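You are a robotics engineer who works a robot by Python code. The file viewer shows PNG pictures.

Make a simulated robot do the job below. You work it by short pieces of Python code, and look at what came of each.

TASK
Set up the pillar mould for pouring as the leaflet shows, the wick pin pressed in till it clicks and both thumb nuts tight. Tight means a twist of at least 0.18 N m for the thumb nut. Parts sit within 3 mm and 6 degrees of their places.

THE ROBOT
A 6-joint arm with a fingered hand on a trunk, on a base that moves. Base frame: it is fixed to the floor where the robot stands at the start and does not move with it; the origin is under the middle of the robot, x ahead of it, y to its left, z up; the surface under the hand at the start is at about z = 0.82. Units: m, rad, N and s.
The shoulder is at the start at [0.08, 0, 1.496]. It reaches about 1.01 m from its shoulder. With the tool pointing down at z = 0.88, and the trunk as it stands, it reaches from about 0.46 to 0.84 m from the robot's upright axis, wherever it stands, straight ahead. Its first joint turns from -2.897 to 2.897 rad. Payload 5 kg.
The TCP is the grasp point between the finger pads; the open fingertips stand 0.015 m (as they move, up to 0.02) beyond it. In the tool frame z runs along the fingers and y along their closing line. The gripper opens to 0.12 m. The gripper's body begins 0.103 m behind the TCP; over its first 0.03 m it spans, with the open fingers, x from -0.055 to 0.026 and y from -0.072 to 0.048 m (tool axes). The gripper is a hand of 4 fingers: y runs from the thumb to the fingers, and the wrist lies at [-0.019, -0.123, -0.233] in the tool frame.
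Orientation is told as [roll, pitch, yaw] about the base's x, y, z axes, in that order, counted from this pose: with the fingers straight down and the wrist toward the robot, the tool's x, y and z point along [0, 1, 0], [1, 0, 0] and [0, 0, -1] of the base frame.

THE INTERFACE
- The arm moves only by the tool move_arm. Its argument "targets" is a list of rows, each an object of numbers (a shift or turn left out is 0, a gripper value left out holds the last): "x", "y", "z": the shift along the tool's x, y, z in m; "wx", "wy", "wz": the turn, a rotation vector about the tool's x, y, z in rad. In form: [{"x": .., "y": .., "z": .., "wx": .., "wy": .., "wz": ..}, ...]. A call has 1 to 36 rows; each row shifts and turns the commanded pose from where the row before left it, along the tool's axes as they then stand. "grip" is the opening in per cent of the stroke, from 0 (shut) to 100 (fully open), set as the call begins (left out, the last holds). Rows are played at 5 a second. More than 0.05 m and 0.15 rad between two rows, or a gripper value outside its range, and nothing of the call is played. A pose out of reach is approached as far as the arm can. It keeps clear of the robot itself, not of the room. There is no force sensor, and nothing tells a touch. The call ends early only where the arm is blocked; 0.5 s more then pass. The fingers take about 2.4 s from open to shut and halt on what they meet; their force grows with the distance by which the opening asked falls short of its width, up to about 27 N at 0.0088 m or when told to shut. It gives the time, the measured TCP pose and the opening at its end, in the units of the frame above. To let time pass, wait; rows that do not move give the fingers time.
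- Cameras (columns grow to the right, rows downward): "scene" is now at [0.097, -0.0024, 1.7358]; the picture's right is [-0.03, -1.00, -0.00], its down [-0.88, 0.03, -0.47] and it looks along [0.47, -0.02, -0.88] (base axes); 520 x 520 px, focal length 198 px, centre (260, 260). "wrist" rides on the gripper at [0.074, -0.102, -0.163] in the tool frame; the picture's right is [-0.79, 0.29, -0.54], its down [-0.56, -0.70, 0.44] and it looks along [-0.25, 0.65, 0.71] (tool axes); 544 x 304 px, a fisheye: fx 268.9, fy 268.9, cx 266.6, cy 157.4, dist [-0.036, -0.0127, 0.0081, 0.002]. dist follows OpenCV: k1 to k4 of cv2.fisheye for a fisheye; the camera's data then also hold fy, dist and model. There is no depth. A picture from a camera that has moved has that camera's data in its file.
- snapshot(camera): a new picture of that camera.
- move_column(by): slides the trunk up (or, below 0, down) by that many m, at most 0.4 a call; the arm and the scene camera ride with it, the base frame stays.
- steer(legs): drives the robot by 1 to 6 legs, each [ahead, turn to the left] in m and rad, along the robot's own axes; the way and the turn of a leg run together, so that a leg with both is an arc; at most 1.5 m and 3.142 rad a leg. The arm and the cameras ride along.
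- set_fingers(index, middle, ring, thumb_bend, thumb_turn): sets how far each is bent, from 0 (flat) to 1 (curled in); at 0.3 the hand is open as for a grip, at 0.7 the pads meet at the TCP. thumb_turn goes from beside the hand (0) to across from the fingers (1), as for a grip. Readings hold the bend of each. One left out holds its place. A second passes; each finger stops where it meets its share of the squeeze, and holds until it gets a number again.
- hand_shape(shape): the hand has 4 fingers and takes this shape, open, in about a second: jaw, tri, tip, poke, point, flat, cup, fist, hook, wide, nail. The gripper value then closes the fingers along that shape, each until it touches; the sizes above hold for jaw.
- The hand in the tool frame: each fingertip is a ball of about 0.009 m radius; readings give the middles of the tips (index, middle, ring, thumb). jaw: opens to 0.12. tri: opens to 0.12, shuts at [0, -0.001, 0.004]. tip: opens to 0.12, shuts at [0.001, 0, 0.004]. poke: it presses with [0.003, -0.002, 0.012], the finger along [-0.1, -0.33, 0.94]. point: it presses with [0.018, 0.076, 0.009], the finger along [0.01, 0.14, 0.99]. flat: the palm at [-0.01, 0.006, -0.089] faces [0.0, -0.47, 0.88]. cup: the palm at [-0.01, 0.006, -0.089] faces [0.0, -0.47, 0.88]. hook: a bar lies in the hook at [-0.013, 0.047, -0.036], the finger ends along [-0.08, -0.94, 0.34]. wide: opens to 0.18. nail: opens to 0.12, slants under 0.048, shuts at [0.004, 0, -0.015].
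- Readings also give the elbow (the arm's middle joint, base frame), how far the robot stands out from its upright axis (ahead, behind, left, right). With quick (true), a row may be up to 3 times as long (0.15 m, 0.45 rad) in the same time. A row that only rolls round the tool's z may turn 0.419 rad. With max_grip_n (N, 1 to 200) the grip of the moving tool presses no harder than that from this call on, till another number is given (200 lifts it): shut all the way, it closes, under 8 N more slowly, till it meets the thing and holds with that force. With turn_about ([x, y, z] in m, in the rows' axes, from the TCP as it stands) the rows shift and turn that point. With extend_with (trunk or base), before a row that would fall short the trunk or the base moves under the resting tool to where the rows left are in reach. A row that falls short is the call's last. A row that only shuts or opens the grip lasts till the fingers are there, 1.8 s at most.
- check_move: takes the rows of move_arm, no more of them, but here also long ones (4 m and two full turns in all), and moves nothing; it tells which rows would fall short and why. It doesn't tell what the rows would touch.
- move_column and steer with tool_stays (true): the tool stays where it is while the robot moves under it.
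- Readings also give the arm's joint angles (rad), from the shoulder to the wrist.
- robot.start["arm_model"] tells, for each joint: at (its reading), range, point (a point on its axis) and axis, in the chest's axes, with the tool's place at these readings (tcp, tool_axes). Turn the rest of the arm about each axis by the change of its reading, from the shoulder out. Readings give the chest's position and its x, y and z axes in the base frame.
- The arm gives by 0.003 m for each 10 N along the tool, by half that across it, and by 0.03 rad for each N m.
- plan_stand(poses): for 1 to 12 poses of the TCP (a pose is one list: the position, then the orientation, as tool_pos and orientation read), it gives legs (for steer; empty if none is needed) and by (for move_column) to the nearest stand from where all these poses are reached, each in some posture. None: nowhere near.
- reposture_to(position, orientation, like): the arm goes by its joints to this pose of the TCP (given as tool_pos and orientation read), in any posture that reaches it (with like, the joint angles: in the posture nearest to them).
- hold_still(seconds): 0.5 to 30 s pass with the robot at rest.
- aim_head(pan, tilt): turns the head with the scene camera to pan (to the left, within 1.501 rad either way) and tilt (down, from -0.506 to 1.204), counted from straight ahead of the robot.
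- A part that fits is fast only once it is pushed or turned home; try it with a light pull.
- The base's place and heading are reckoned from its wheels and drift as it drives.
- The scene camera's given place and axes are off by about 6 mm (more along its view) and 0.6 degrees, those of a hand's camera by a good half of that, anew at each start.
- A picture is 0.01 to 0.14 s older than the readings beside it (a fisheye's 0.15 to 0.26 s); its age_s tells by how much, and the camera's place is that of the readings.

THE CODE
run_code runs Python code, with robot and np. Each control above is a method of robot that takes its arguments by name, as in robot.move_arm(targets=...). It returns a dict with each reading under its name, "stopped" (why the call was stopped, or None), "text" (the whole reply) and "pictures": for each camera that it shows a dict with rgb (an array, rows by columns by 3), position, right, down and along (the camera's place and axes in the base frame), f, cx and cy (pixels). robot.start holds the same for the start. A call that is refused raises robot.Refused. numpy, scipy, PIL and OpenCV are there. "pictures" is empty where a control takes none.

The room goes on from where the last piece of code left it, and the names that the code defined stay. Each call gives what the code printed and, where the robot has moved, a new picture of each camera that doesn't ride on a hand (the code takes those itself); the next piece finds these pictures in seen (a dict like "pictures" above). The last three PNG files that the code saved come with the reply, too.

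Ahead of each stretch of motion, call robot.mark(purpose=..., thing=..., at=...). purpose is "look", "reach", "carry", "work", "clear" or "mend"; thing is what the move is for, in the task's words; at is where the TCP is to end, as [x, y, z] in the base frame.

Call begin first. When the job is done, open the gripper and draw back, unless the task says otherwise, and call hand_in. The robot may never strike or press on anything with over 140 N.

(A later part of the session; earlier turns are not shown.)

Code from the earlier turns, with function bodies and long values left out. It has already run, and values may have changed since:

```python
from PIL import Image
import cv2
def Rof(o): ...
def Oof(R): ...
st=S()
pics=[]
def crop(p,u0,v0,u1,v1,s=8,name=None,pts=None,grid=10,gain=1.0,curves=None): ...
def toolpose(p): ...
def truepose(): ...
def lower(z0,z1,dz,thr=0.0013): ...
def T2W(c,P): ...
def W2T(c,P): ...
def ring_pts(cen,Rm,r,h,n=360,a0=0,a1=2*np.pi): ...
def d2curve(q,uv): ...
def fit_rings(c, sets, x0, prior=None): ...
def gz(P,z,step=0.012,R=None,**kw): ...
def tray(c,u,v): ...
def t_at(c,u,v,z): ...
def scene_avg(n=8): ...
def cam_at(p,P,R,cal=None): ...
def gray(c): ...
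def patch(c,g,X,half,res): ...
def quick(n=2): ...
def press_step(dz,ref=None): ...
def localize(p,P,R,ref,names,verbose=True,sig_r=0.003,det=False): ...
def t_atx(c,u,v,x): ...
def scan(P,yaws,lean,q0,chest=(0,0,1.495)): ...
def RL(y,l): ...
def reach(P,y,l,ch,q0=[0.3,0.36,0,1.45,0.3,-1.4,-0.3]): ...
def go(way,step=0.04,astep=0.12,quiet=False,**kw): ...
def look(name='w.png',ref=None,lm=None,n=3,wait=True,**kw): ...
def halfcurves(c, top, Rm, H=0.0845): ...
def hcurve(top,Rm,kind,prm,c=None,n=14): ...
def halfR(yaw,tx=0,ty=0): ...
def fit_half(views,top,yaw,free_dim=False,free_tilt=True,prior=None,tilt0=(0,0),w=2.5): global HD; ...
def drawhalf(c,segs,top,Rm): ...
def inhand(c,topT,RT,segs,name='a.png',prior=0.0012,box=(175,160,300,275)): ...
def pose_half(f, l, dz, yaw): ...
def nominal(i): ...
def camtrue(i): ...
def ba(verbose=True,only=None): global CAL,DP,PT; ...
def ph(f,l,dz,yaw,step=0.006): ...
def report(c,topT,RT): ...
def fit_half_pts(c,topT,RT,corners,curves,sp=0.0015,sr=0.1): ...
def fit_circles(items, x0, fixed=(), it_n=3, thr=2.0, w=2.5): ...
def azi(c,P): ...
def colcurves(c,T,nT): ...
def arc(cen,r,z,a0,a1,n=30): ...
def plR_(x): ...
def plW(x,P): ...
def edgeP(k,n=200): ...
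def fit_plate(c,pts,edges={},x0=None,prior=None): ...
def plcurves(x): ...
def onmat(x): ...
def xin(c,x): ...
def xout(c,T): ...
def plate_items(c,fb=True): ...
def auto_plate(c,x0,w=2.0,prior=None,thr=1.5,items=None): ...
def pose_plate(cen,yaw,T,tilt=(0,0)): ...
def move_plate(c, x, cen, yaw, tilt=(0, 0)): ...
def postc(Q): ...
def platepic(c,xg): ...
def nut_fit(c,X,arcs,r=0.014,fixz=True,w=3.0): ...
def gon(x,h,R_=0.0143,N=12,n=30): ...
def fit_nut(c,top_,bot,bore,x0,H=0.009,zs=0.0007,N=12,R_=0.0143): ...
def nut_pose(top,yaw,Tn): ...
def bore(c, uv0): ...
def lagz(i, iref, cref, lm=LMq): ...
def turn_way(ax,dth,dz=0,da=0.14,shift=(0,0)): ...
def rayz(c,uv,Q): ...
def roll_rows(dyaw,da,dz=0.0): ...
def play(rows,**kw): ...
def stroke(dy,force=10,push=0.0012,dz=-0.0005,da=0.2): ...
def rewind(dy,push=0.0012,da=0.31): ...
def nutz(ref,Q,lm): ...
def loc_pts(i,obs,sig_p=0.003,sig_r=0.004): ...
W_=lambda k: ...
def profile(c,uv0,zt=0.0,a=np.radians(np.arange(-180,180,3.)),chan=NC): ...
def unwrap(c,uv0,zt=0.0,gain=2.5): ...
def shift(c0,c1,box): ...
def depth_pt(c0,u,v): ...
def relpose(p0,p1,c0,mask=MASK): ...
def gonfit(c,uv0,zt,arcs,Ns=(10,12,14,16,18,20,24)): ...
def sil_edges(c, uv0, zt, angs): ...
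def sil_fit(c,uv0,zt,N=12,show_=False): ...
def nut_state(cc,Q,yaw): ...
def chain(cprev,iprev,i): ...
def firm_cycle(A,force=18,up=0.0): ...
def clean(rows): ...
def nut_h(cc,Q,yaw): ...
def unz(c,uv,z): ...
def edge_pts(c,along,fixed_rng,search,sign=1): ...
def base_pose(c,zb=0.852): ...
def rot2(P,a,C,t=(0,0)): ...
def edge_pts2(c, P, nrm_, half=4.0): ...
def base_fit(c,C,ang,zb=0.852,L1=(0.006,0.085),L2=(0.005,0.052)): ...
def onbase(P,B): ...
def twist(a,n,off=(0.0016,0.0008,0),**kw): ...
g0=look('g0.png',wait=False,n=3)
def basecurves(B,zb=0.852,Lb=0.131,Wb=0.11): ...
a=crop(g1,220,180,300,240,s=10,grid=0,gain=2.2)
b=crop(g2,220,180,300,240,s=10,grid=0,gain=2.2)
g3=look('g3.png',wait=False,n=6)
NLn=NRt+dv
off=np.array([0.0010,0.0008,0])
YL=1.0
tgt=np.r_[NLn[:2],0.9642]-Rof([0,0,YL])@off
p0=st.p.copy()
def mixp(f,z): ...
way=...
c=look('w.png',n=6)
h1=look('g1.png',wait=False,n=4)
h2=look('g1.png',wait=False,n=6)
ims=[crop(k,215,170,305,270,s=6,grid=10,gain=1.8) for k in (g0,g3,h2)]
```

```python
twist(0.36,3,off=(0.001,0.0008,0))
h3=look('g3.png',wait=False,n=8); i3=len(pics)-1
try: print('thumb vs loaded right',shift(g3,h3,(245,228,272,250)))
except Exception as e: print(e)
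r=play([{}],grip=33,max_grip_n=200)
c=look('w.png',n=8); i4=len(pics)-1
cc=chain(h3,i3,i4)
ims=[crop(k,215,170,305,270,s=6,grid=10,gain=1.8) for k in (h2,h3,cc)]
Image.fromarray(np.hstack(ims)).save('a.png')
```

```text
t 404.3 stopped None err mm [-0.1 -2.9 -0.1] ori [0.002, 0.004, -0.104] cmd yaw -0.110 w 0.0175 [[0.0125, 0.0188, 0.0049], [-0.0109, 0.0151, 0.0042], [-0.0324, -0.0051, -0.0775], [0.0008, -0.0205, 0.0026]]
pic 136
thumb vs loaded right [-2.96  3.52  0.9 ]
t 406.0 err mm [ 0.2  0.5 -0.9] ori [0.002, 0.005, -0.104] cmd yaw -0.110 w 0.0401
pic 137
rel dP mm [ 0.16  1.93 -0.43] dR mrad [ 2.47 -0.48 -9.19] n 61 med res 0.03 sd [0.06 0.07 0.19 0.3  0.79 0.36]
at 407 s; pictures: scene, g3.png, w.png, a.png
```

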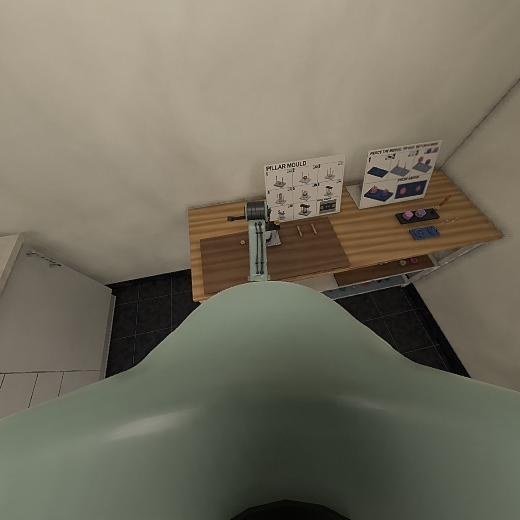

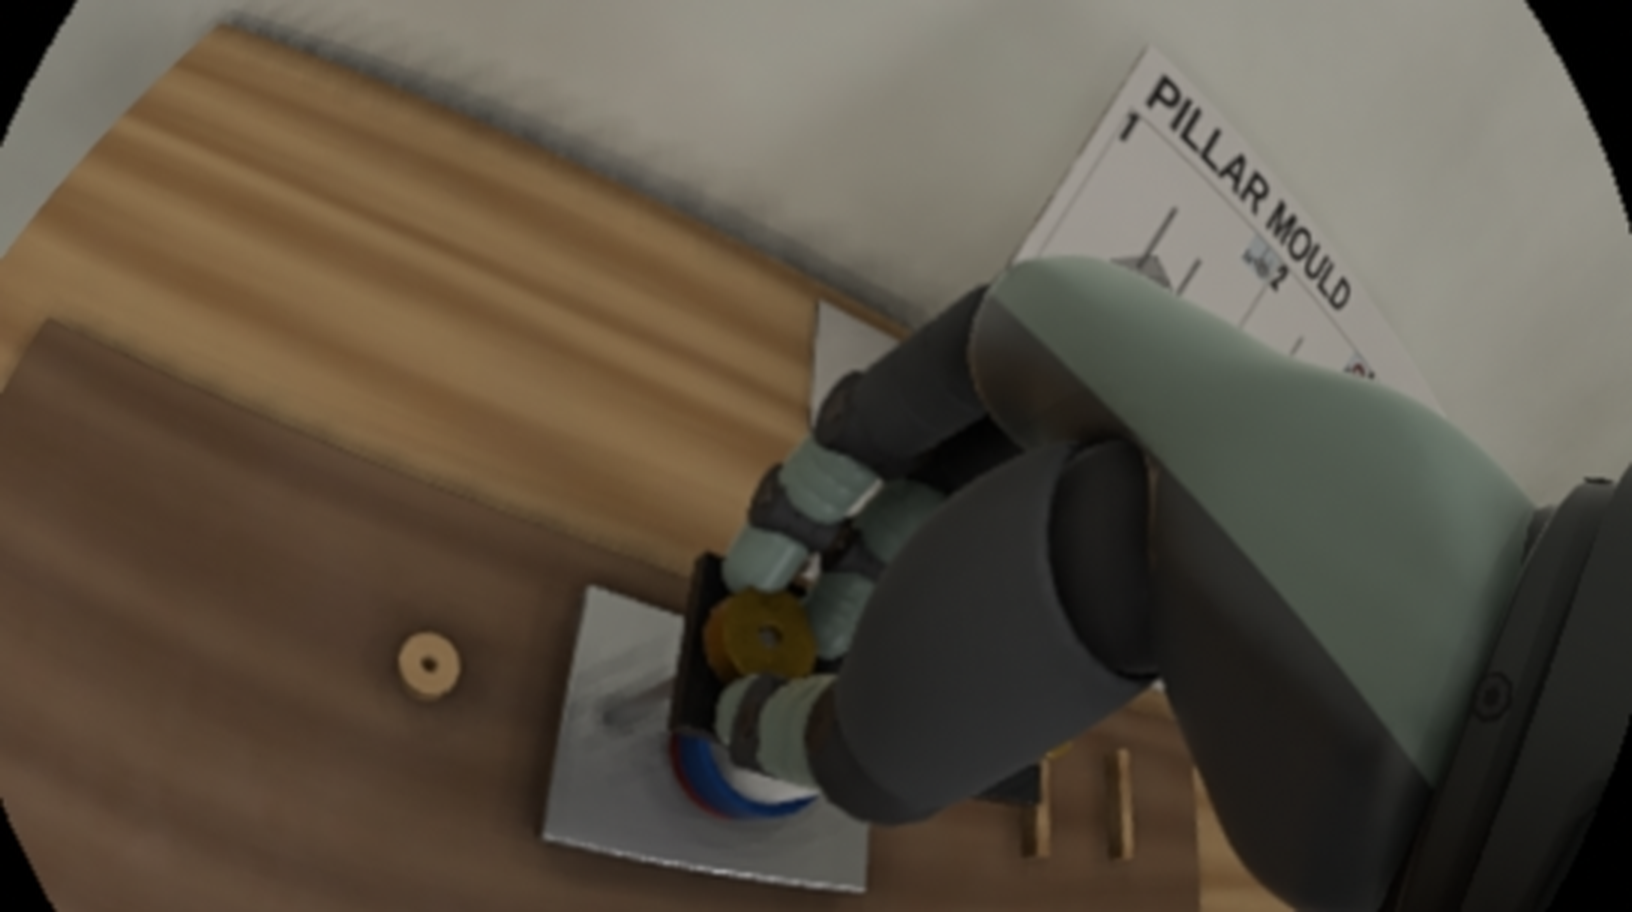

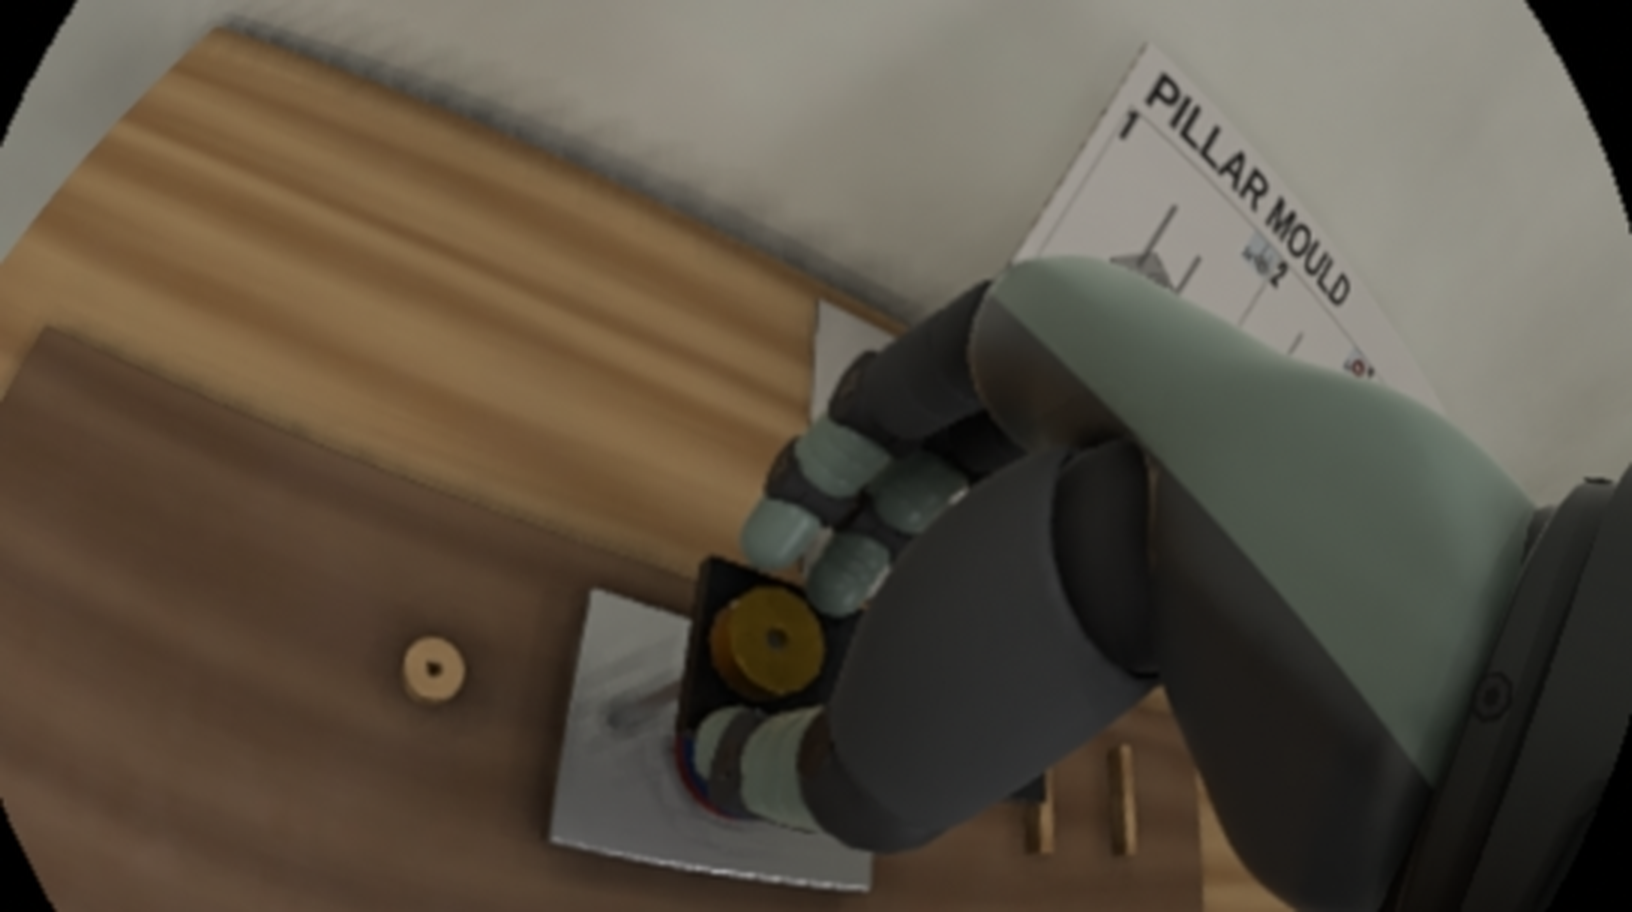

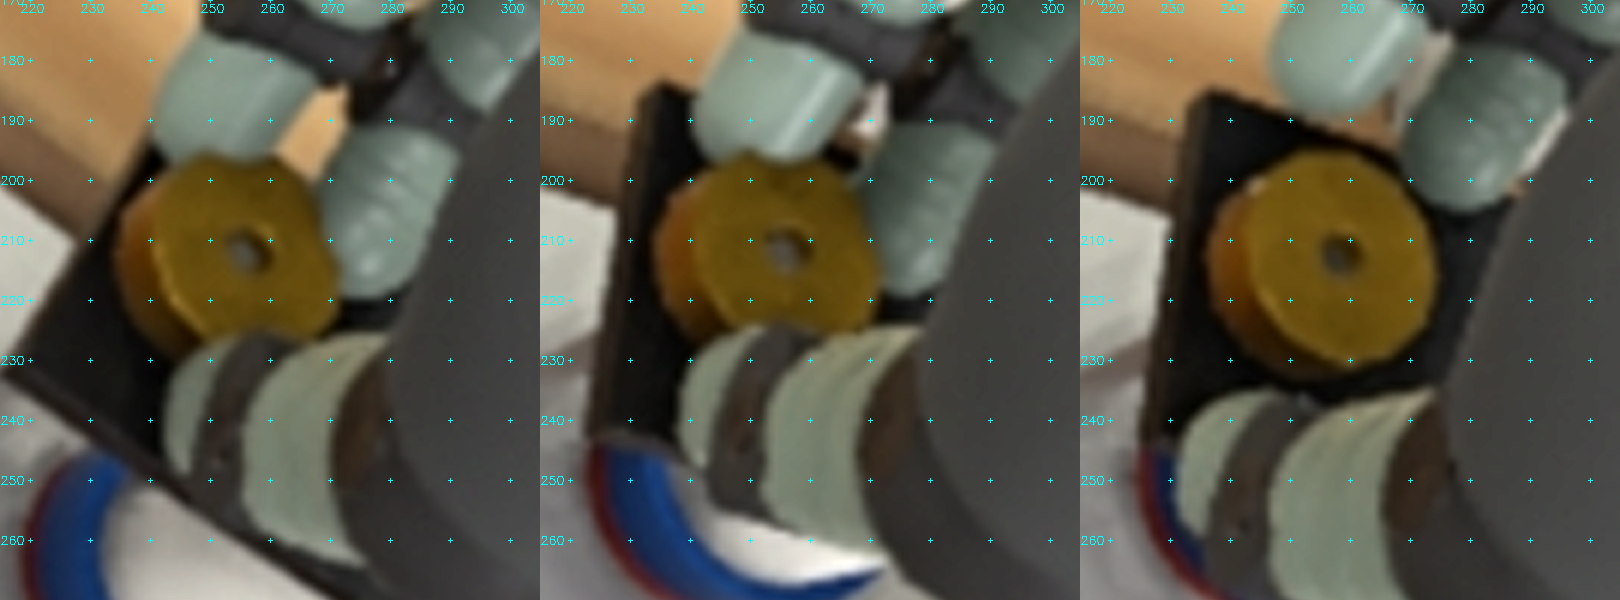

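```python
k137=cc
import io,contextlib
for i in range(85,len(pics)):
    p=pics[i]
    if 'cmd' not in p: print(i,'no cmd'); continue
    t=np.array(p['tips']); print(i,'yaw %.2f'%Oof(p['cmd'][1])[2],np.round(p['cmd'][0],4),'idx',t[0][:2],'mid',t[1][:2],'th',t[3][:2])
```

```text
85 yaw 1.85 [0.6154 0.0136 0.9729] idx [0.0108 0.0176] mid [-0.0107  0.0168] th [-0.0009 -0.0212]
86 yaw 1.85 [0.6154 0.0132 0.9704] idx [0.0108 0.0176] mid [-0.0107  0.0168] th [-0.0009 -0.0212]
87 yaw 1.85 [0.6154 0.0132 0.9679] idx [0.0107 0.0188] mid [-0.0107  0.0168] th [-0.0009 -0.0212]
88 yaw 1.85 [0.6154 0.0132 0.9664] idx [0.0112 0.0183] mid [-0.0107  0.0168] th [-0.0009 -0.0212]
89 yaw 0.20 [0.6137 0.0127 0.9664] idx [0.0106 0.0176] mid [-0.0115  0.0172] th [-0.0009 -0.0212]
90 yaw -1.65 [0.6138 0.0153 0.9661] idx [0.0115 0.0181] mid [-0.0113  0.0169] th [ 0.0007 -0.0207]
91 yaw 1.85 [0.6146 0.0146 0.9665] idx [0.0105 0.0291] mid [-0.0127  0.0283] th [ 0.0004 -0.0306]
92 yaw -1.60 [0.6146 0.0146 0.9648] idx [0.0105 0.0167] mid [-0.0116  0.0163] th [ 0.001  -0.0211]
93 yaw 1.85 [0.6146 0.0146 0.966 ] idx [0.0104 0.0286] mid [-0.011   0.0294] th [ 0.0002 -0.0304]
94 yaw 1.85 [0.6146 0.0146 0.9652] idx [0.0118 0.0292] mid [-0.011   0.0289] th [ 0.     -0.0302]
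95 yaw 1.85 [0.6146 0.0146 0.9644] idx [0.0126 0.0287] mid [-0.0102  0.0292] th [-0.0003 -0.0301]
96 yaw -1.60 [0.6146 0.0146 0.9658] idx [0.0109 0.0165] mid [-0.0115  0.0163] th [-0.0006 -0.0222]
97 yaw -1.60 [0.6146 0.0146 0.9658] idx [0.0111 0.0291] mid [-0.0114  0.029 ] th [-0.0003 -0.0297]
98 yaw -0.40 [0.6127 0.0146 0.965 ] idx [0.0111 0.0291] mid [-0.0109  0.0288] th [-0.0003 -0.0297]
99 yaw -0.40 [0.6127 0.0146 0.965 ] idx [0.012  0.0176] mid [-0.0123  0.0169] th [-0.0004 -0.0207]
100 yaw -0.60 [0.6127 0.0146 0.965 ] idx [0.0109 0.0169] mid [-0.0123  0.0169] th [-0.0012 -0.0196]
101 yaw -0.80 [0.6127 0.0146 0.965 ] idx [0.0109 0.0169] mid [-0.0123  0.0169] th [-0.0012 -0.0196]
102 yaw -1.10 [0.6127 0.0146 0.965 ] idx [0.0113 0.016 ] mid [-0.0123  0.0169] th [-0.0013 -0.0206]
103 yaw -1.10 [0.6127 0.0146 0.965 ] idx [0.0104 0.0288] mid [-0.0112  0.0279] th [-0.0002 -0.0301]
104 yaw 1.78 [0.6127 0.0146 0.965 ] idx [0.012  0.0291] mid [-0.0109  0.0292] th [ 0.0006 -0.0302]
105 yaw -1.10 [0.6127 0.0146 0.965 ] idx [0.0108 0.0133] mid [-0.0119  0.0133] th [-0.0004 -0.0174]
106 yaw -1.10 [0.6127 0.0146 0.965 ] idx [0.011  0.0288] mid [-0.0101  0.0279] th [-0.0002 -0.0304]
107 yaw -1.10 [0.6127 0.0146 0.9654] idx [0.0114 0.0157] mid [-0.0117  0.0169] th [ 0.0008 -0.0206]
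108 yaw -1.10 [0.6127 0.0146 0.9654] idx [0.0111 0.0291] mid [-0.0109  0.0282] th [ 0.0009 -0.0304]
109 yaw -1.10 [0.6127 0.0146 0.9654] idx [0.0119 0.017 ] mid [-0.0115  0.017 ] th [ 0.0011 -0.0198]
110 yaw -1.10 [0.6127 0.0146 0.9654] idx [0.0109 0.0282] mid [-0.0119  0.0281] th [-0.0002 -0.0305]
111 yaw -1.10 [0.6127 0.0146 0.9654] idx [0.0119 0.0149] mid [-0.0113  0.0174] th [ 0.0006 -0.0206]
112 yaw -1.10 [0.6127 0.0146 0.9654] idx [0.0107 0.0291] mid [-0.0126  0.0282] th [ 0.     -0.0295]
113 yaw -1.60 [0.6127 0.0146 0.9684] idx [0.0107 0.0291] mid [-0.0108  0.0285] th [ 0.     -0.0295]
114 yaw 0.10 [ 0.7223 -0.324   0.87  ] idx [0.0113 0.0306] mid [-0.0108  0.0298] th [ 0.0003 -0.0318]
115 yaw 0.10 [ 0.7222 -0.3234  0.8478] idx [0.0118 0.0226] mid [-0.0114  0.0197] th [ 0.0005 -0.0186]
116 yaw 0.10 [ 0.7222 -0.3234  0.8498] idx [0.0111 0.0211] mid [-0.0114  0.0197] th [ 0.0005 -0.0194]
117 yaw 1.80 [ 0.6355 -0.0909  0.999 ] idx [0.0105 0.0209] mid [-0.0106  0.0178] th [-0.0006 -0.0189]
118 yaw 1.80 [ 0.6351 -0.0882  0.9787] idx [0.0105 0.0209] mid [-0.0106  0.0178] th [-0.0006 -0.0189]
119 yaw 1.80 [ 0.6351 -0.088   0.967 ] idx [0.0111 0.0207] mid [-0.0106  0.0178] th [-0.0006 -0.0189]
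120 yaw -1.80 [ 0.6342 -0.0833  0.9667] idx [0.0103 0.0212] mid [-0.0118  0.0178] th [-0.0002 -0.0185]
121 yaw -1.80 [ 0.6342 -0.0833  0.9667] idx [0.0105 0.028 ] mid [-0.012   0.0291] th [-0.0001 -0.0302]
122 yaw 1.80 [ 0.6338 -0.0852  0.9667] idx [0.0105 0.028 ] mid [-0.012   0.0291] th [-0.0001 -0.0302]
123 yaw -1.80 [ 0.6338 -0.0852  0.9649] idx [0.0114 0.0298] mid [-0.0117  0.0283] th [-0.0003 -0.0291]
124 yaw -1.80 [ 0.6341 -0.085   0.9637] idx [0.0128 0.0288] mid [-0.0117  0.0293] th [ 0.     -0.0297]
125 yaw -1.80 [ 0.6341 -0.085   0.9642] idx [0.0109 0.0085] mid [-0.0116  0.0183] th [ 0.0026 -0.0153]
126 yaw -1.80 [ 0.6341 -0.085   0.9642] idx [0.0124 0.0291] mid [-0.0113  0.0277] th [-0.0003 -0.03  ]
127 yaw -0.80 [ 0.6286 -0.0884  0.964 ] idx [0.0124 0.0291] mid [-0.0113  0.0277] th [-0.0003 -0.03  ]
128 yaw -0.80 [ 0.6286 -0.0884  0.964 ] idx [0.0112 0.0152] mid [-0.0107  0.0114] th [ 0.0014 -0.0162]
129 yaw -1.30 [ 0.6285 -0.0875  0.964 ] idx [0.0122 0.0146] mid [-0.0125  0.012 ] th [-0.0037 -0.0159]
130 yaw -1.55 [ 0.6287 -0.087   0.964 ] idx [0.0114 0.0153] mid [-0.0109  0.0093] th [-0.0037 -0.0159]
131 yaw -1.55 [ 0.6287 -0.087   0.964 ] idx [0.0114 0.0153] mid [-0.0109  0.0093] th [-0.0037 -0.0159]
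132 yaw -1.55 [ 0.6287 -0.087   0.964 ] idx [0.0114 0.0288] mid [-0.0116  0.0289] th [-0.0004 -0.0313]
133 yaw 1.00 [0.6141 0.0137 0.9642] idx [0.0114 0.0288] mid [-0.0116  0.0289] th [-0.0004 -0.0313]
134 yaw 0.25 [0.6132 0.0138 0.9642] idx [0.0125 0.0188] mid [-0.0121  0.0148] th [-0.0017 -0.0184]
135 yaw 0.25 [0.6132 0.0138 0.9642] idx [0.0125 0.0188] mid [-0.0121  0.0148] th [-0.0017 -0.0184]
136 yaw -0.11 [0.6128 0.014  0.9642] idx [0.0125 0.0188] mid [-0.0109  0.0151] th [ 0.0008 -0.0205]
137 yaw -0.11 [0.6128 0.014  0.9642] idx [0.0118 0.029 ] mid [-0.0121  0.0295] th [-0.0006 -0.0293]
at 407 s; pictures: none, as the robot has not moved
```

```python
for a,b in ((96,97),(99,98),(102,103),(105,106),(107,108),(109,110),(111,112),(120,121),(125,126),(128,127),(131,132),(136,137)):
    c0=cam_at(pics[a],*pics[a]['cmd'])
    with contextlib.redirect_stdout(io.StringIO()): d=relpose(pics[a],pics[b],c0)
    R=pics[a]['cmd'][1]
    print(a,b,'yaw %.2f'%Oof(R)[2],'dP tool mm',np.round(R.T@d[:3]*1e3,2),'dR tool mrad',np.round(R.T@d[3:]*1e3,2))
ims=[crop(pics[k],225,180,295,260,s=5,grid=0,gain=1.8) for k in (99,102,105,107,109,111,125,128,129,131,135,136)]
for im,k in zip(ims,(99,102,105,107,109,111,125,128,129,131,135,136)): cv2.putText(im,str(k),(5,20),0,0.7,(0,255,255),2)
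Image.fromarray(np.vstack([np.hstack(ims[:4]),np.hstack(ims[4:8]),np.hstack(ims[8:])])).save('a.png')
```

```text
96 97 yaw -1.60 dP tool mm [ 0.82 -0.93  0.06] dR tool mrad [ 3.24 -5.74 -3.69]
99 98 yaw -0.40 dP tool mm [-0.05 -0.31 -0.42] dR tool mrad [ 1.18 -1.12 -1.09]
102 103 yaw -1.10 dP tool mm [-0.19 -1.57 -0.44] dR tool mrad [ 0.19 -0.85 -1.85]
105 106 yaw -1.10 dP tool mm [-1.49 -1.47 -0.85] dR tool mrad [  1.25 -10.87  51.32]
107 108 yaw -1.10 dP tool mm [-0.39 -1.19 -0.61] dR tool mrad [-1.33 -0.25  5.22]
109 110 yaw -1.10 dP tool mm [-0.7  -1.18 -0.65] dR tool mrad [ 3.37 -7.48 27.3 ]
111 112 yaw -1.10 dP tool mm [ 0.31 -1.24 -0.46] dR tool mrad [ 3.26  0.   13.41]
120 121 yaw -1.80 dP tool mm [ 0.95 -0.39  0.26] dR tool mrad [ 1.2  -4.05 -4.58]
125 126 yaw -1.80 dP tool mm [-2.34 -1.07  1.02] dR tool mrad [ 3.56 -2.79  1.74]
128 127 yaw -0.80 dP tool mm [-0.16  0.79 -0.08] dR tool mrad [ 0.02  0.27 -0.88]
131 132 yaw -1.55 dP tool mm [ 1.69 -0.07 -0.51] dR tool mrad [0.26 0.16 8.85]
136 137 yaw -0.11 dP tool mm [ 1.93 -0.05  0.43] dR tool mrad [-0.21  2.51  9.19]
at 407 s; pictures: a.png
```

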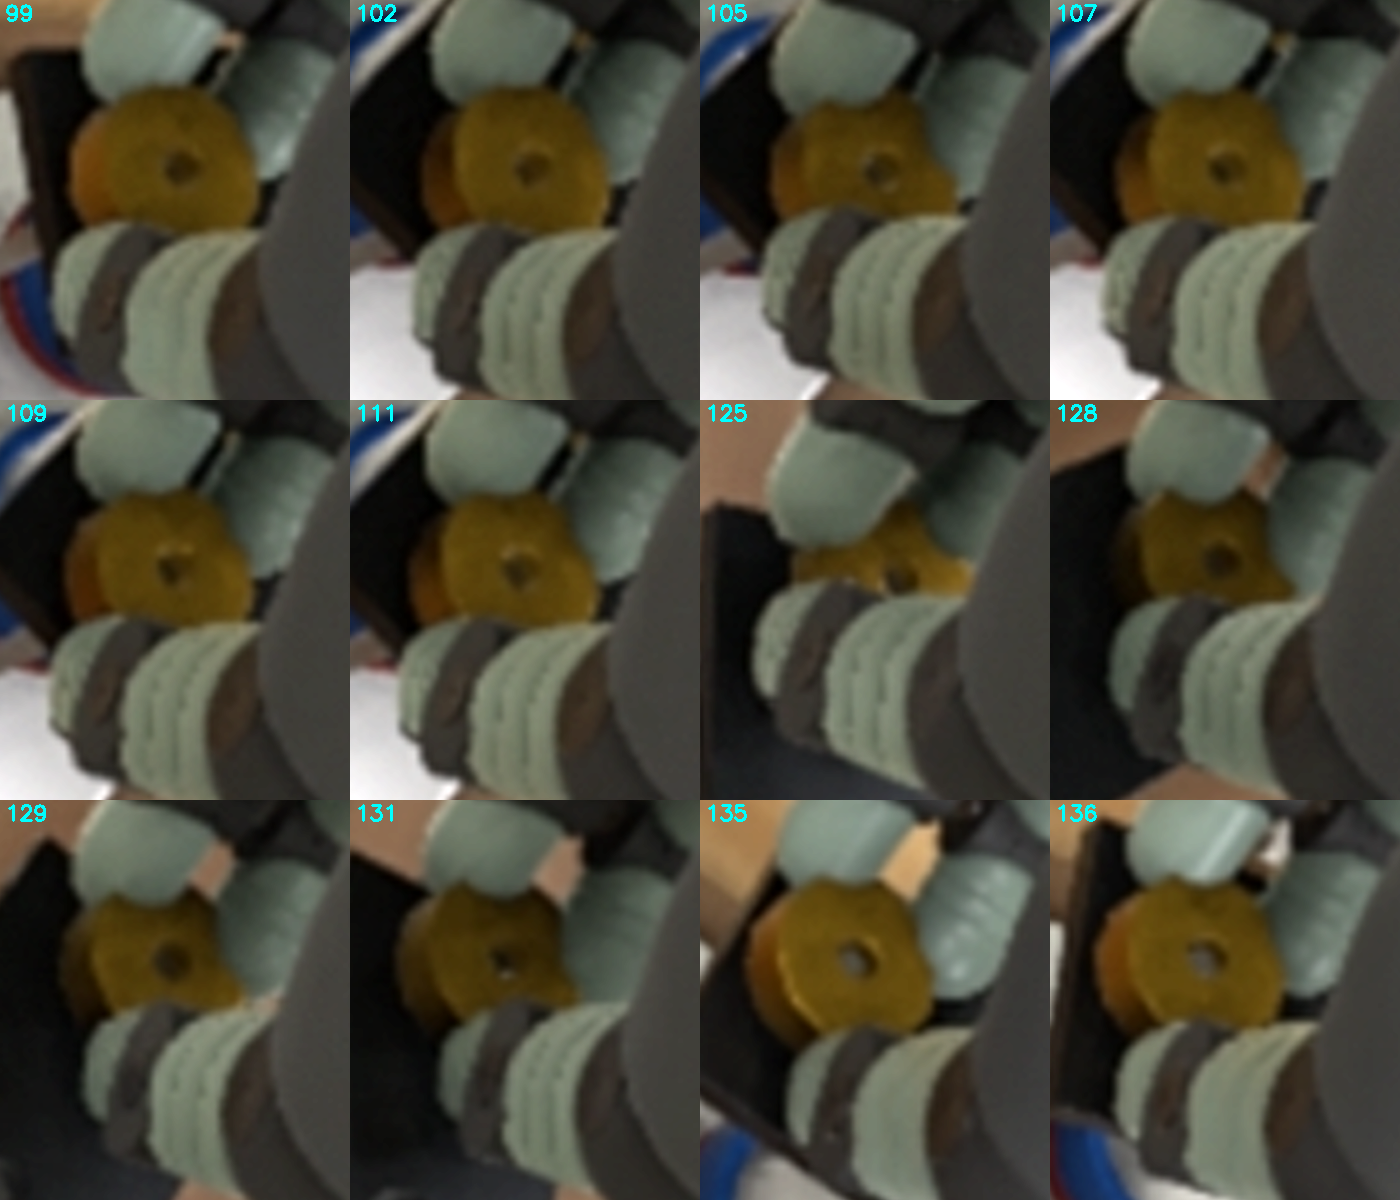

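```python
for a,b in ((134,135),(130,131)):
    relpose(pics[a],pics[b],cam_at(pics[a],*pics[a]['cmd']))
# sharpness of the averaged loaded picture vs the settled open one (lag would smear it)
def sharp(p,box):
    u0,v0,u1,v1=box; g=p['rgb'].astype(np.float32).mean(2)[v0:v1,u0:u1]; g=cv2.GaussianBlur(g,(0,0),0.6); return np.sqrt((np.gradient(g)[0]**2+np.gradient(g)[1]**2).mean())/g.mean()
for i in (136,137): print(i,sharp(pics[i],(375,10,460,80)),sharp(pics[i],(120,200,170,245)),pics[i].get('age_s'))
a=crop(pics[136],360,5,470,110,s=7,grid=10); b=crop(pics[137],360,5,470,110,s=7,grid=10)
Image.fromarray(np.hstack([a,b])).save('a.png')
```

```text
rel dP mm [0.03 0.03 0.09] dR mrad [-0.28  0.53 -0.35] n 39 med res 0.01 sd [0.04 0.05 0.12 0.28 0.55 0.29]
rel dP mm [-0.02  0.    0.02] dR mrad [0.03 0.01 0.06] n 184 med res 0.02 sd [0.02 0.02 0.04 0.09 0.15 0.07]
136 0.072579324 0.104866184 0.179
137 0.07293871 0.106712036 0.179
at 407 s; pictures: a.png
```

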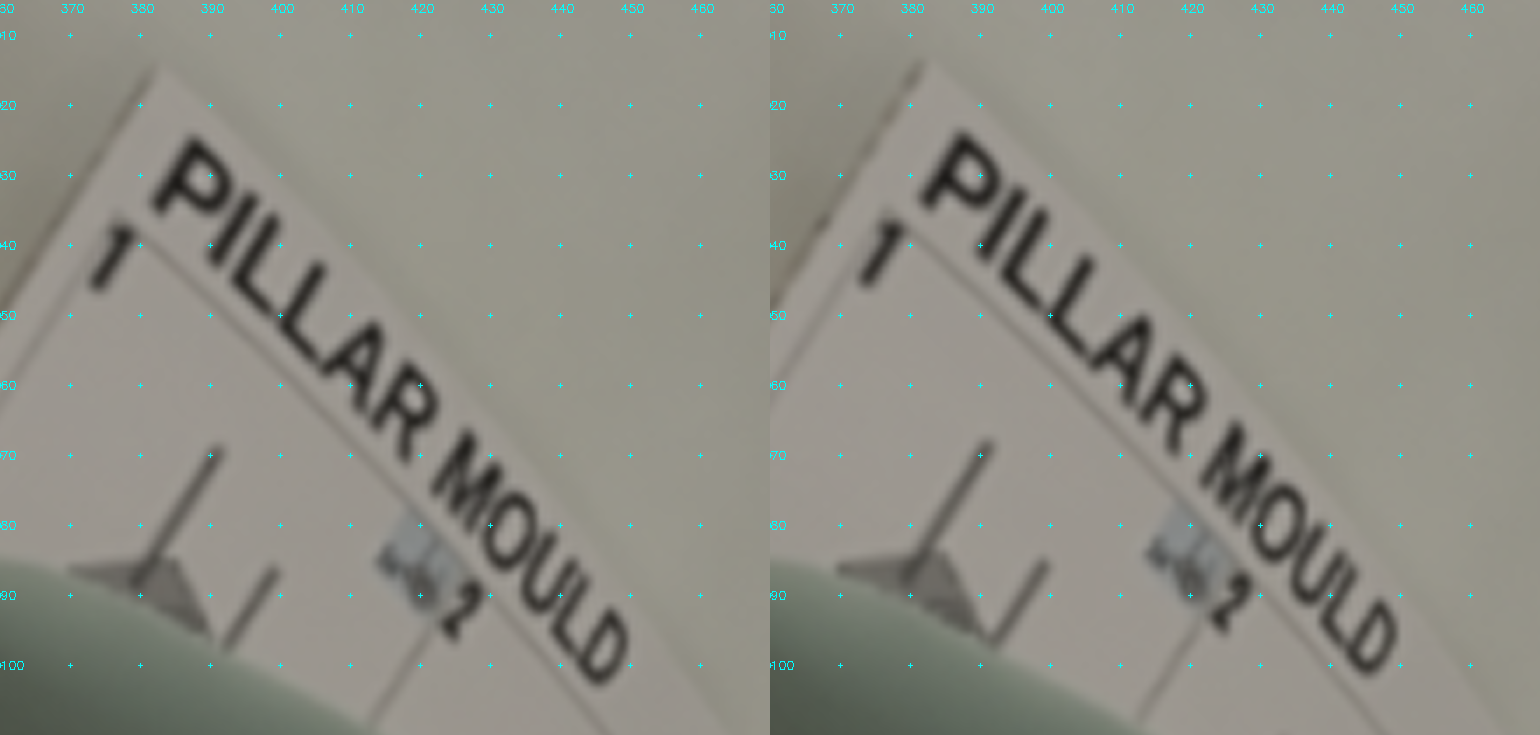

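```python
for i in (96,97,102,103,120,121,127,128,131,132,136,137): print(i,np.round(Oof(pics[i]['tool_R_r']),4),np.round(pics[i]['tool_pos_r'],4))
robot.mark(purpose='work',thing='thumb nut',at=[float(v) for v in np.round(st.p,4)])
r=play([dict(x=0.0006),{}],grip=0,max_grip_n=20); print(r['fingertips'])
m0=look('g0.png',n=4); im0=len(pics)-1
twist(0.6,5,off=(0.0004,0.0008,0))
m1=look('g1.png',n=4); im1=len(pics)-1
ims=[crop(k,215,170,305,270,s=6,grid=10,gain=1.8) for k in (m0,m1)]
Image.fromarray(np.hstack(ims)).save('a.png')
print('thumb',shift(m0,m1,(242,226,270,248)))
```

```text
96 [ 0.003 -0.006 -1.605] [0.6133 0.0145 0.9682]
97 [-0.002 -0.003 -1.603] [0.6143 0.0152 0.9684]
102 [-0.     0.003 -1.103] [0.6133 0.0157 0.9643]
103 [ 1.000e-03  5.000e-03 -1.102e+00] [0.6132 0.0172 0.9645]
120 [-2.000e-03 -1.000e-03 -1.799e+00] [ 0.6331 -0.0848  0.9668]
121 [-0.005 -0.003 -1.795] [ 0.6339 -0.0825  0.9662]
127 [-0.003  0.003 -0.792] [ 0.6278 -0.0876  0.9629]
128 [-0.002  0.005 -0.793] [ 0.6283 -0.0875  0.9647]
131 [-0.007 -0.002 -1.543] [ 0.6264 -0.0887  0.9639]
132 [-0.007 -0.002 -1.544] [ 0.63   -0.0863  0.9636]
136 [ 0.002  0.004 -0.104] [0.6127 0.0111 0.9641]
137 [ 0.002  0.005 -0.106] [0.613  0.0144 0.9633]
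t 408.2 err mm [-0.4  1.8 -1.5] ori [0.002, 0.005, -0.104] cmd yaw -0.110 w 0.0182
[[0.0111, 0.0176, 0.0044], [-0.0118, 0.0158, 0.0037], [-0.0327, -0.0085, -0.0709], [0.0002, -0.0187, 0.0032]]
pic 138
t 410.2 stopped None err mm [-1.3 -2.5 -0.4] ori [-0.004, -0.002, -0.706] cmd yaw -0.710 w 0.016 [[0.0118, 0.0167, 0.0049], [-0.0113, 0.0136, 0.0041], [-0.0341, -0.0058, -0.0779], [-0.0051, -0.018, 0.0034]]
pic 139
thumb [4.05 1.29 0.92]
at 411 s; pictures: scene, g0.png, g1.png, a.png
```

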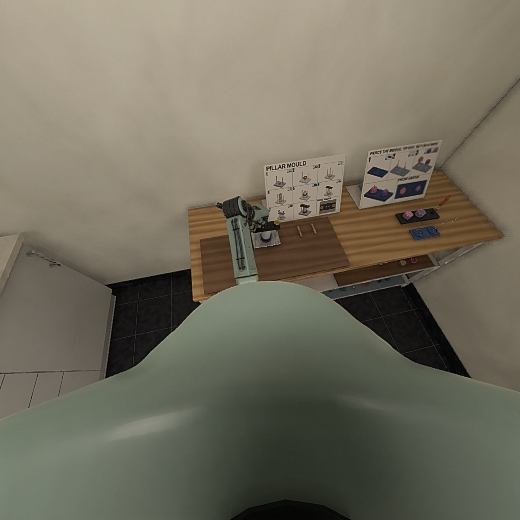

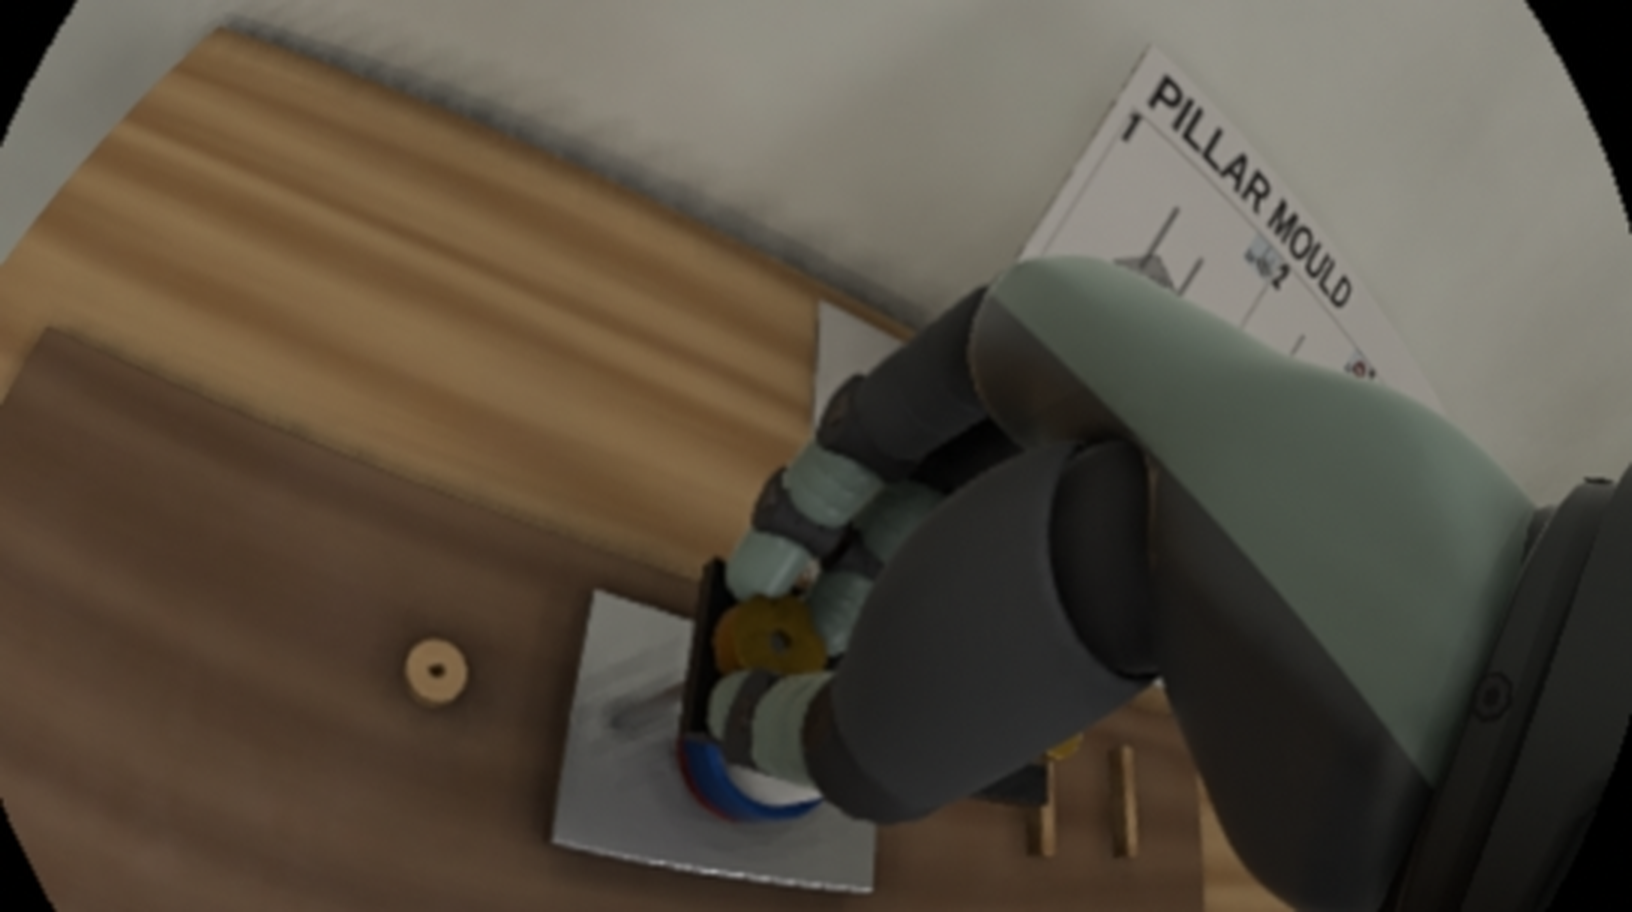

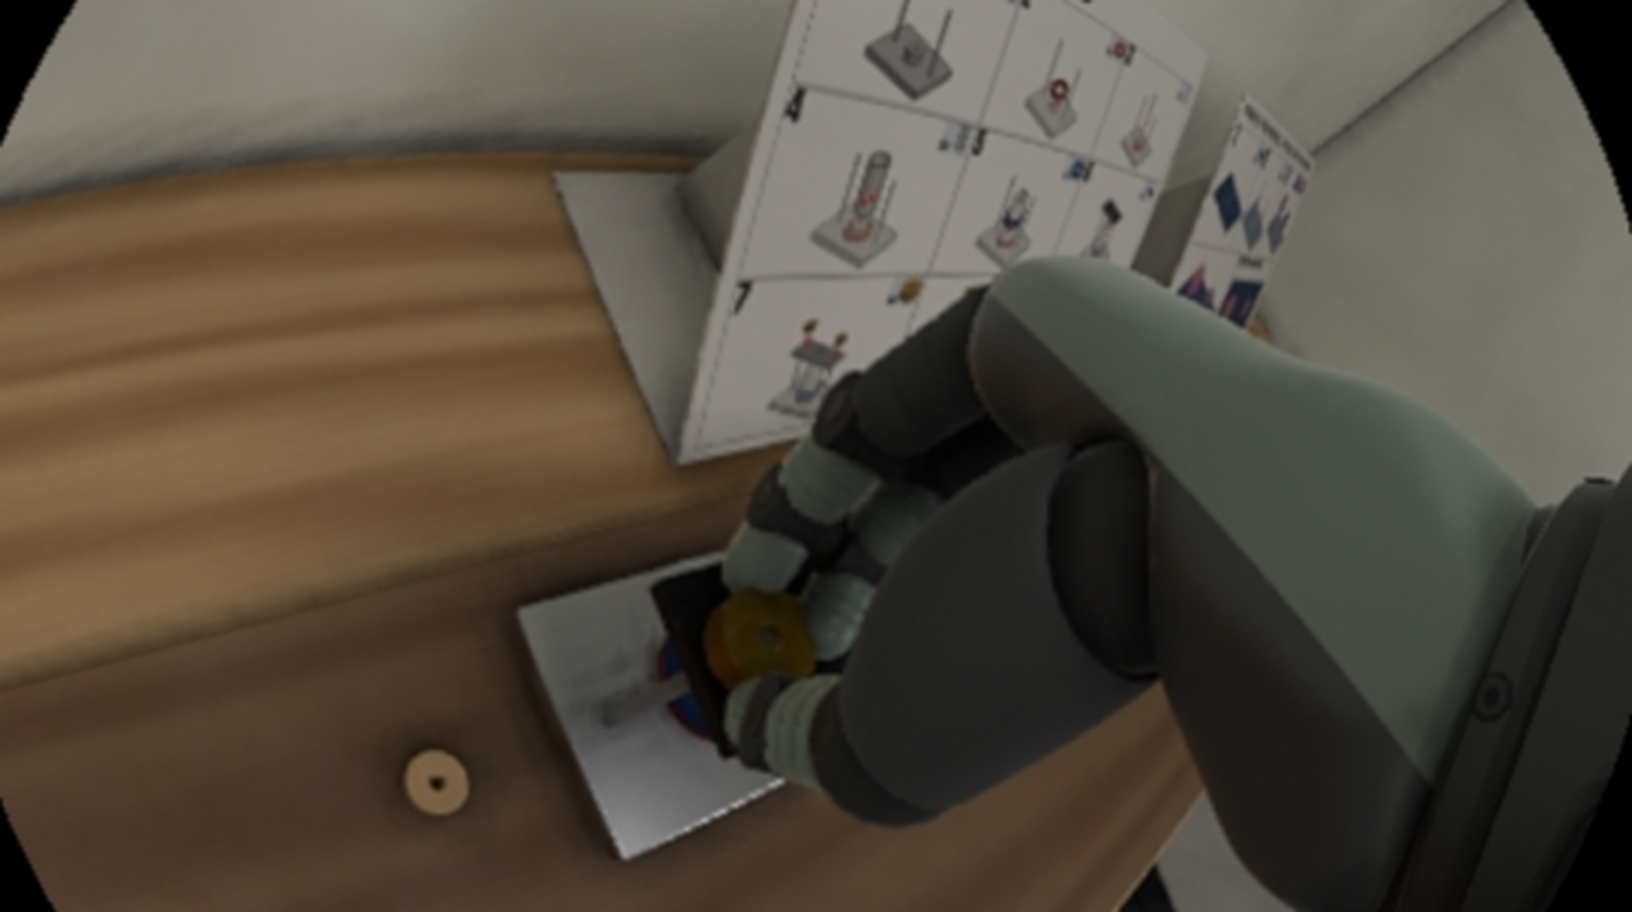

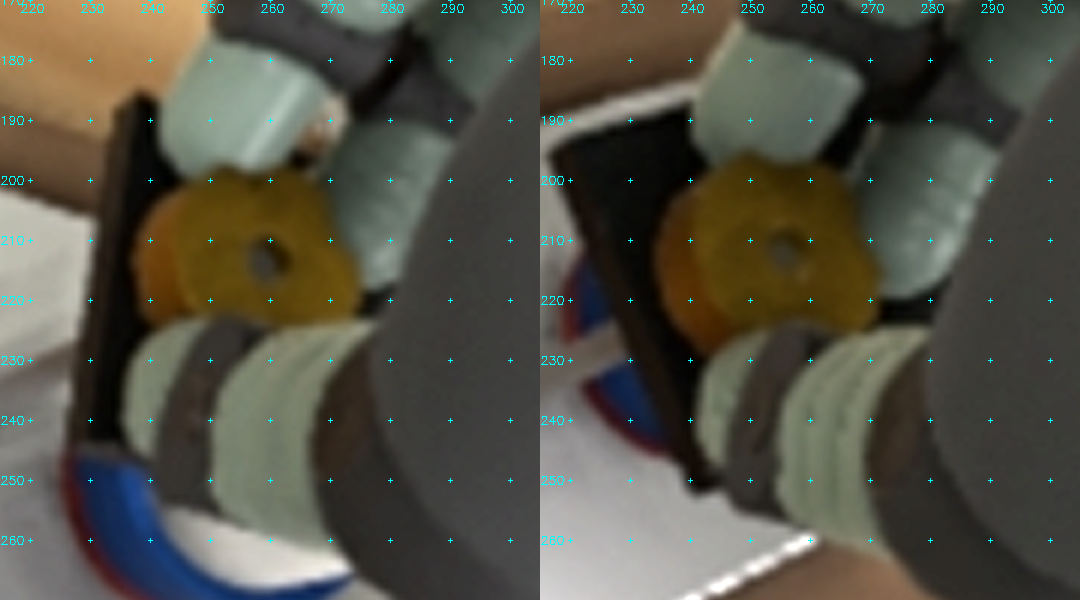

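```python
print(st.r['joints'] if 'joints' in st.r else [k for k in st.r])
q0={k:v for k,v in st.r.items() if k not in('text','pictures')}; print(q0)
r=play([{}],grip=33,max_grip_n=200)
m2=look('w.png',n=8); im2=len(pics)-1
print({k:v for k,v in st.r.items() if k not in('text','pictures')})
d=relpose(pics[im1],pics[im2],m1); print('tool',np.round(st.R.T@d[:3]*1e3,2),np.round(st.R.T@d[3:]*1e3,2))
nut_state(m2,NLn,-0.71); nut_state(k137,NLn,-0.11)
```

```text
['stopped', 'text', 't', 'tool_pos', 'orientation', 'width', 'shape', 'bend', 'fingertips', 'joint angles', 'elbow', 'trunk travel left (down, up)', 'robot x, y, heading', 'stands out', 'chest position', 'chest axes', 'head pan, tilt', 'pictures']
{'stopped': None, 't': 410.8, 'tool_pos': [0.6115, 0.0127, 0.9637], 'orientation': [-0.005, -0.002, -0.706], 'width': 0.0162, 'shape': 'tri', 'bend': [0.64, 0.68, 1.0, 0.63, 1.0], 'fingertips': [[0.0129, 0.0181, 0.0042], [-0.0113, 0.0136, 0.0041], [-0.0341, -0.0058, -0.0779], [-0.0043, -0.0186, 0.0029]], 'joint angles': [-0.162, 0.328, 0.0, 1.693, -0.48, -1.569, 0.754], 'elbow': [0.1868, 0.025, 1.085], 'trunk travel left (down, up)': [-0.735, 0.105], 'robot x, y, heading': [-0.0591, -0.0007, 0.002], 'stands out': [0.725, 0.296, 0.338, 0.338], 'chest position': [-0.0578, -0.0002, 1.4568], 'chest axes': [[1.0, 0.0008, 0.0], [-0.0008, 1.0, 0.0004], [0.0, -0.0004, 1.0]], 'head pan, tilt': [-0.033, 1.084]}
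t 412.1 err mm [-0.2  0.8  1. ] ori [-0.004, 0.0, -0.706] cmd yaw -0.710 w 0.0392
pic 140
{'stopped': None, 't': 412.7, 'tool_pos': [0.6125, 0.0157, 0.965], 'orientation': [-0.004, 0.0, -0.706], 'width': 0.0392, 'shape': 'tri', 'bend': [0.57, 0.57, 0.95, 0.57, 1.0], 'fingertips': [[0.011, 0.0289, 0.0052], [-0.0106, 0.029, 0.0057], [-0.0328, -0.0092, -0.066], [0.0004, -0.0303, 0.0036]], 'joint angles': [-0.162, 0.332, 0.0, 1.689, -0.48, -1.573, 0.754], 'elbow': [0.1901, 0.0275, 1.0828], 'trunk travel left (down, up)': [-0.735, 0.105], 'robot x, y, heading': [-0.0591, -0.0007, 0.004], 'stands out': [0.733, 0.296, 0.338, 0.338], 'chest position': [-0.0578, 0.0002, 1.4568], 'chest axes': [[1.0, 0.001, -0.0001], [-0.001, 1.0, 0.0], [0.0001, 0.0, 1.0]], 'head pan, tilt': [-0.033, 1.084]}
rel dP mm [1.17 1.55 0.87] dR mrad [ 1.04 -0.39  1.31] n 150 med res 0.07 sd [0.06 0.05 0.08 0.14 0.34 0.11]
tool [ 1.94 -0.13 -0.87] [ 0.38  1.04 -1.31]
[0.6134 0.0164 0.964  0.0138] rms 0.38 50
   uv [258.31 213.46] z 0.9619 off 0.0001 in tool [0.4 0.8 2.3]
N 12 n 150 phase 12.0 cost min 136 max 310 [293 254 199 153 136 162 216 270 303 309]
[0.6133 0.0176 0.964  0.0141] rms 0.31 51
   uv [258.43 212.54] z 0.9611 off 0.0017 in tool [-0.9  0.9  2.7]
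N 12 n 137 phase 12.0 cost min 124 max 205 [199 186 166 145 124 140 170 188 201 205]
at 413 s; pictures: scene, w.png
```

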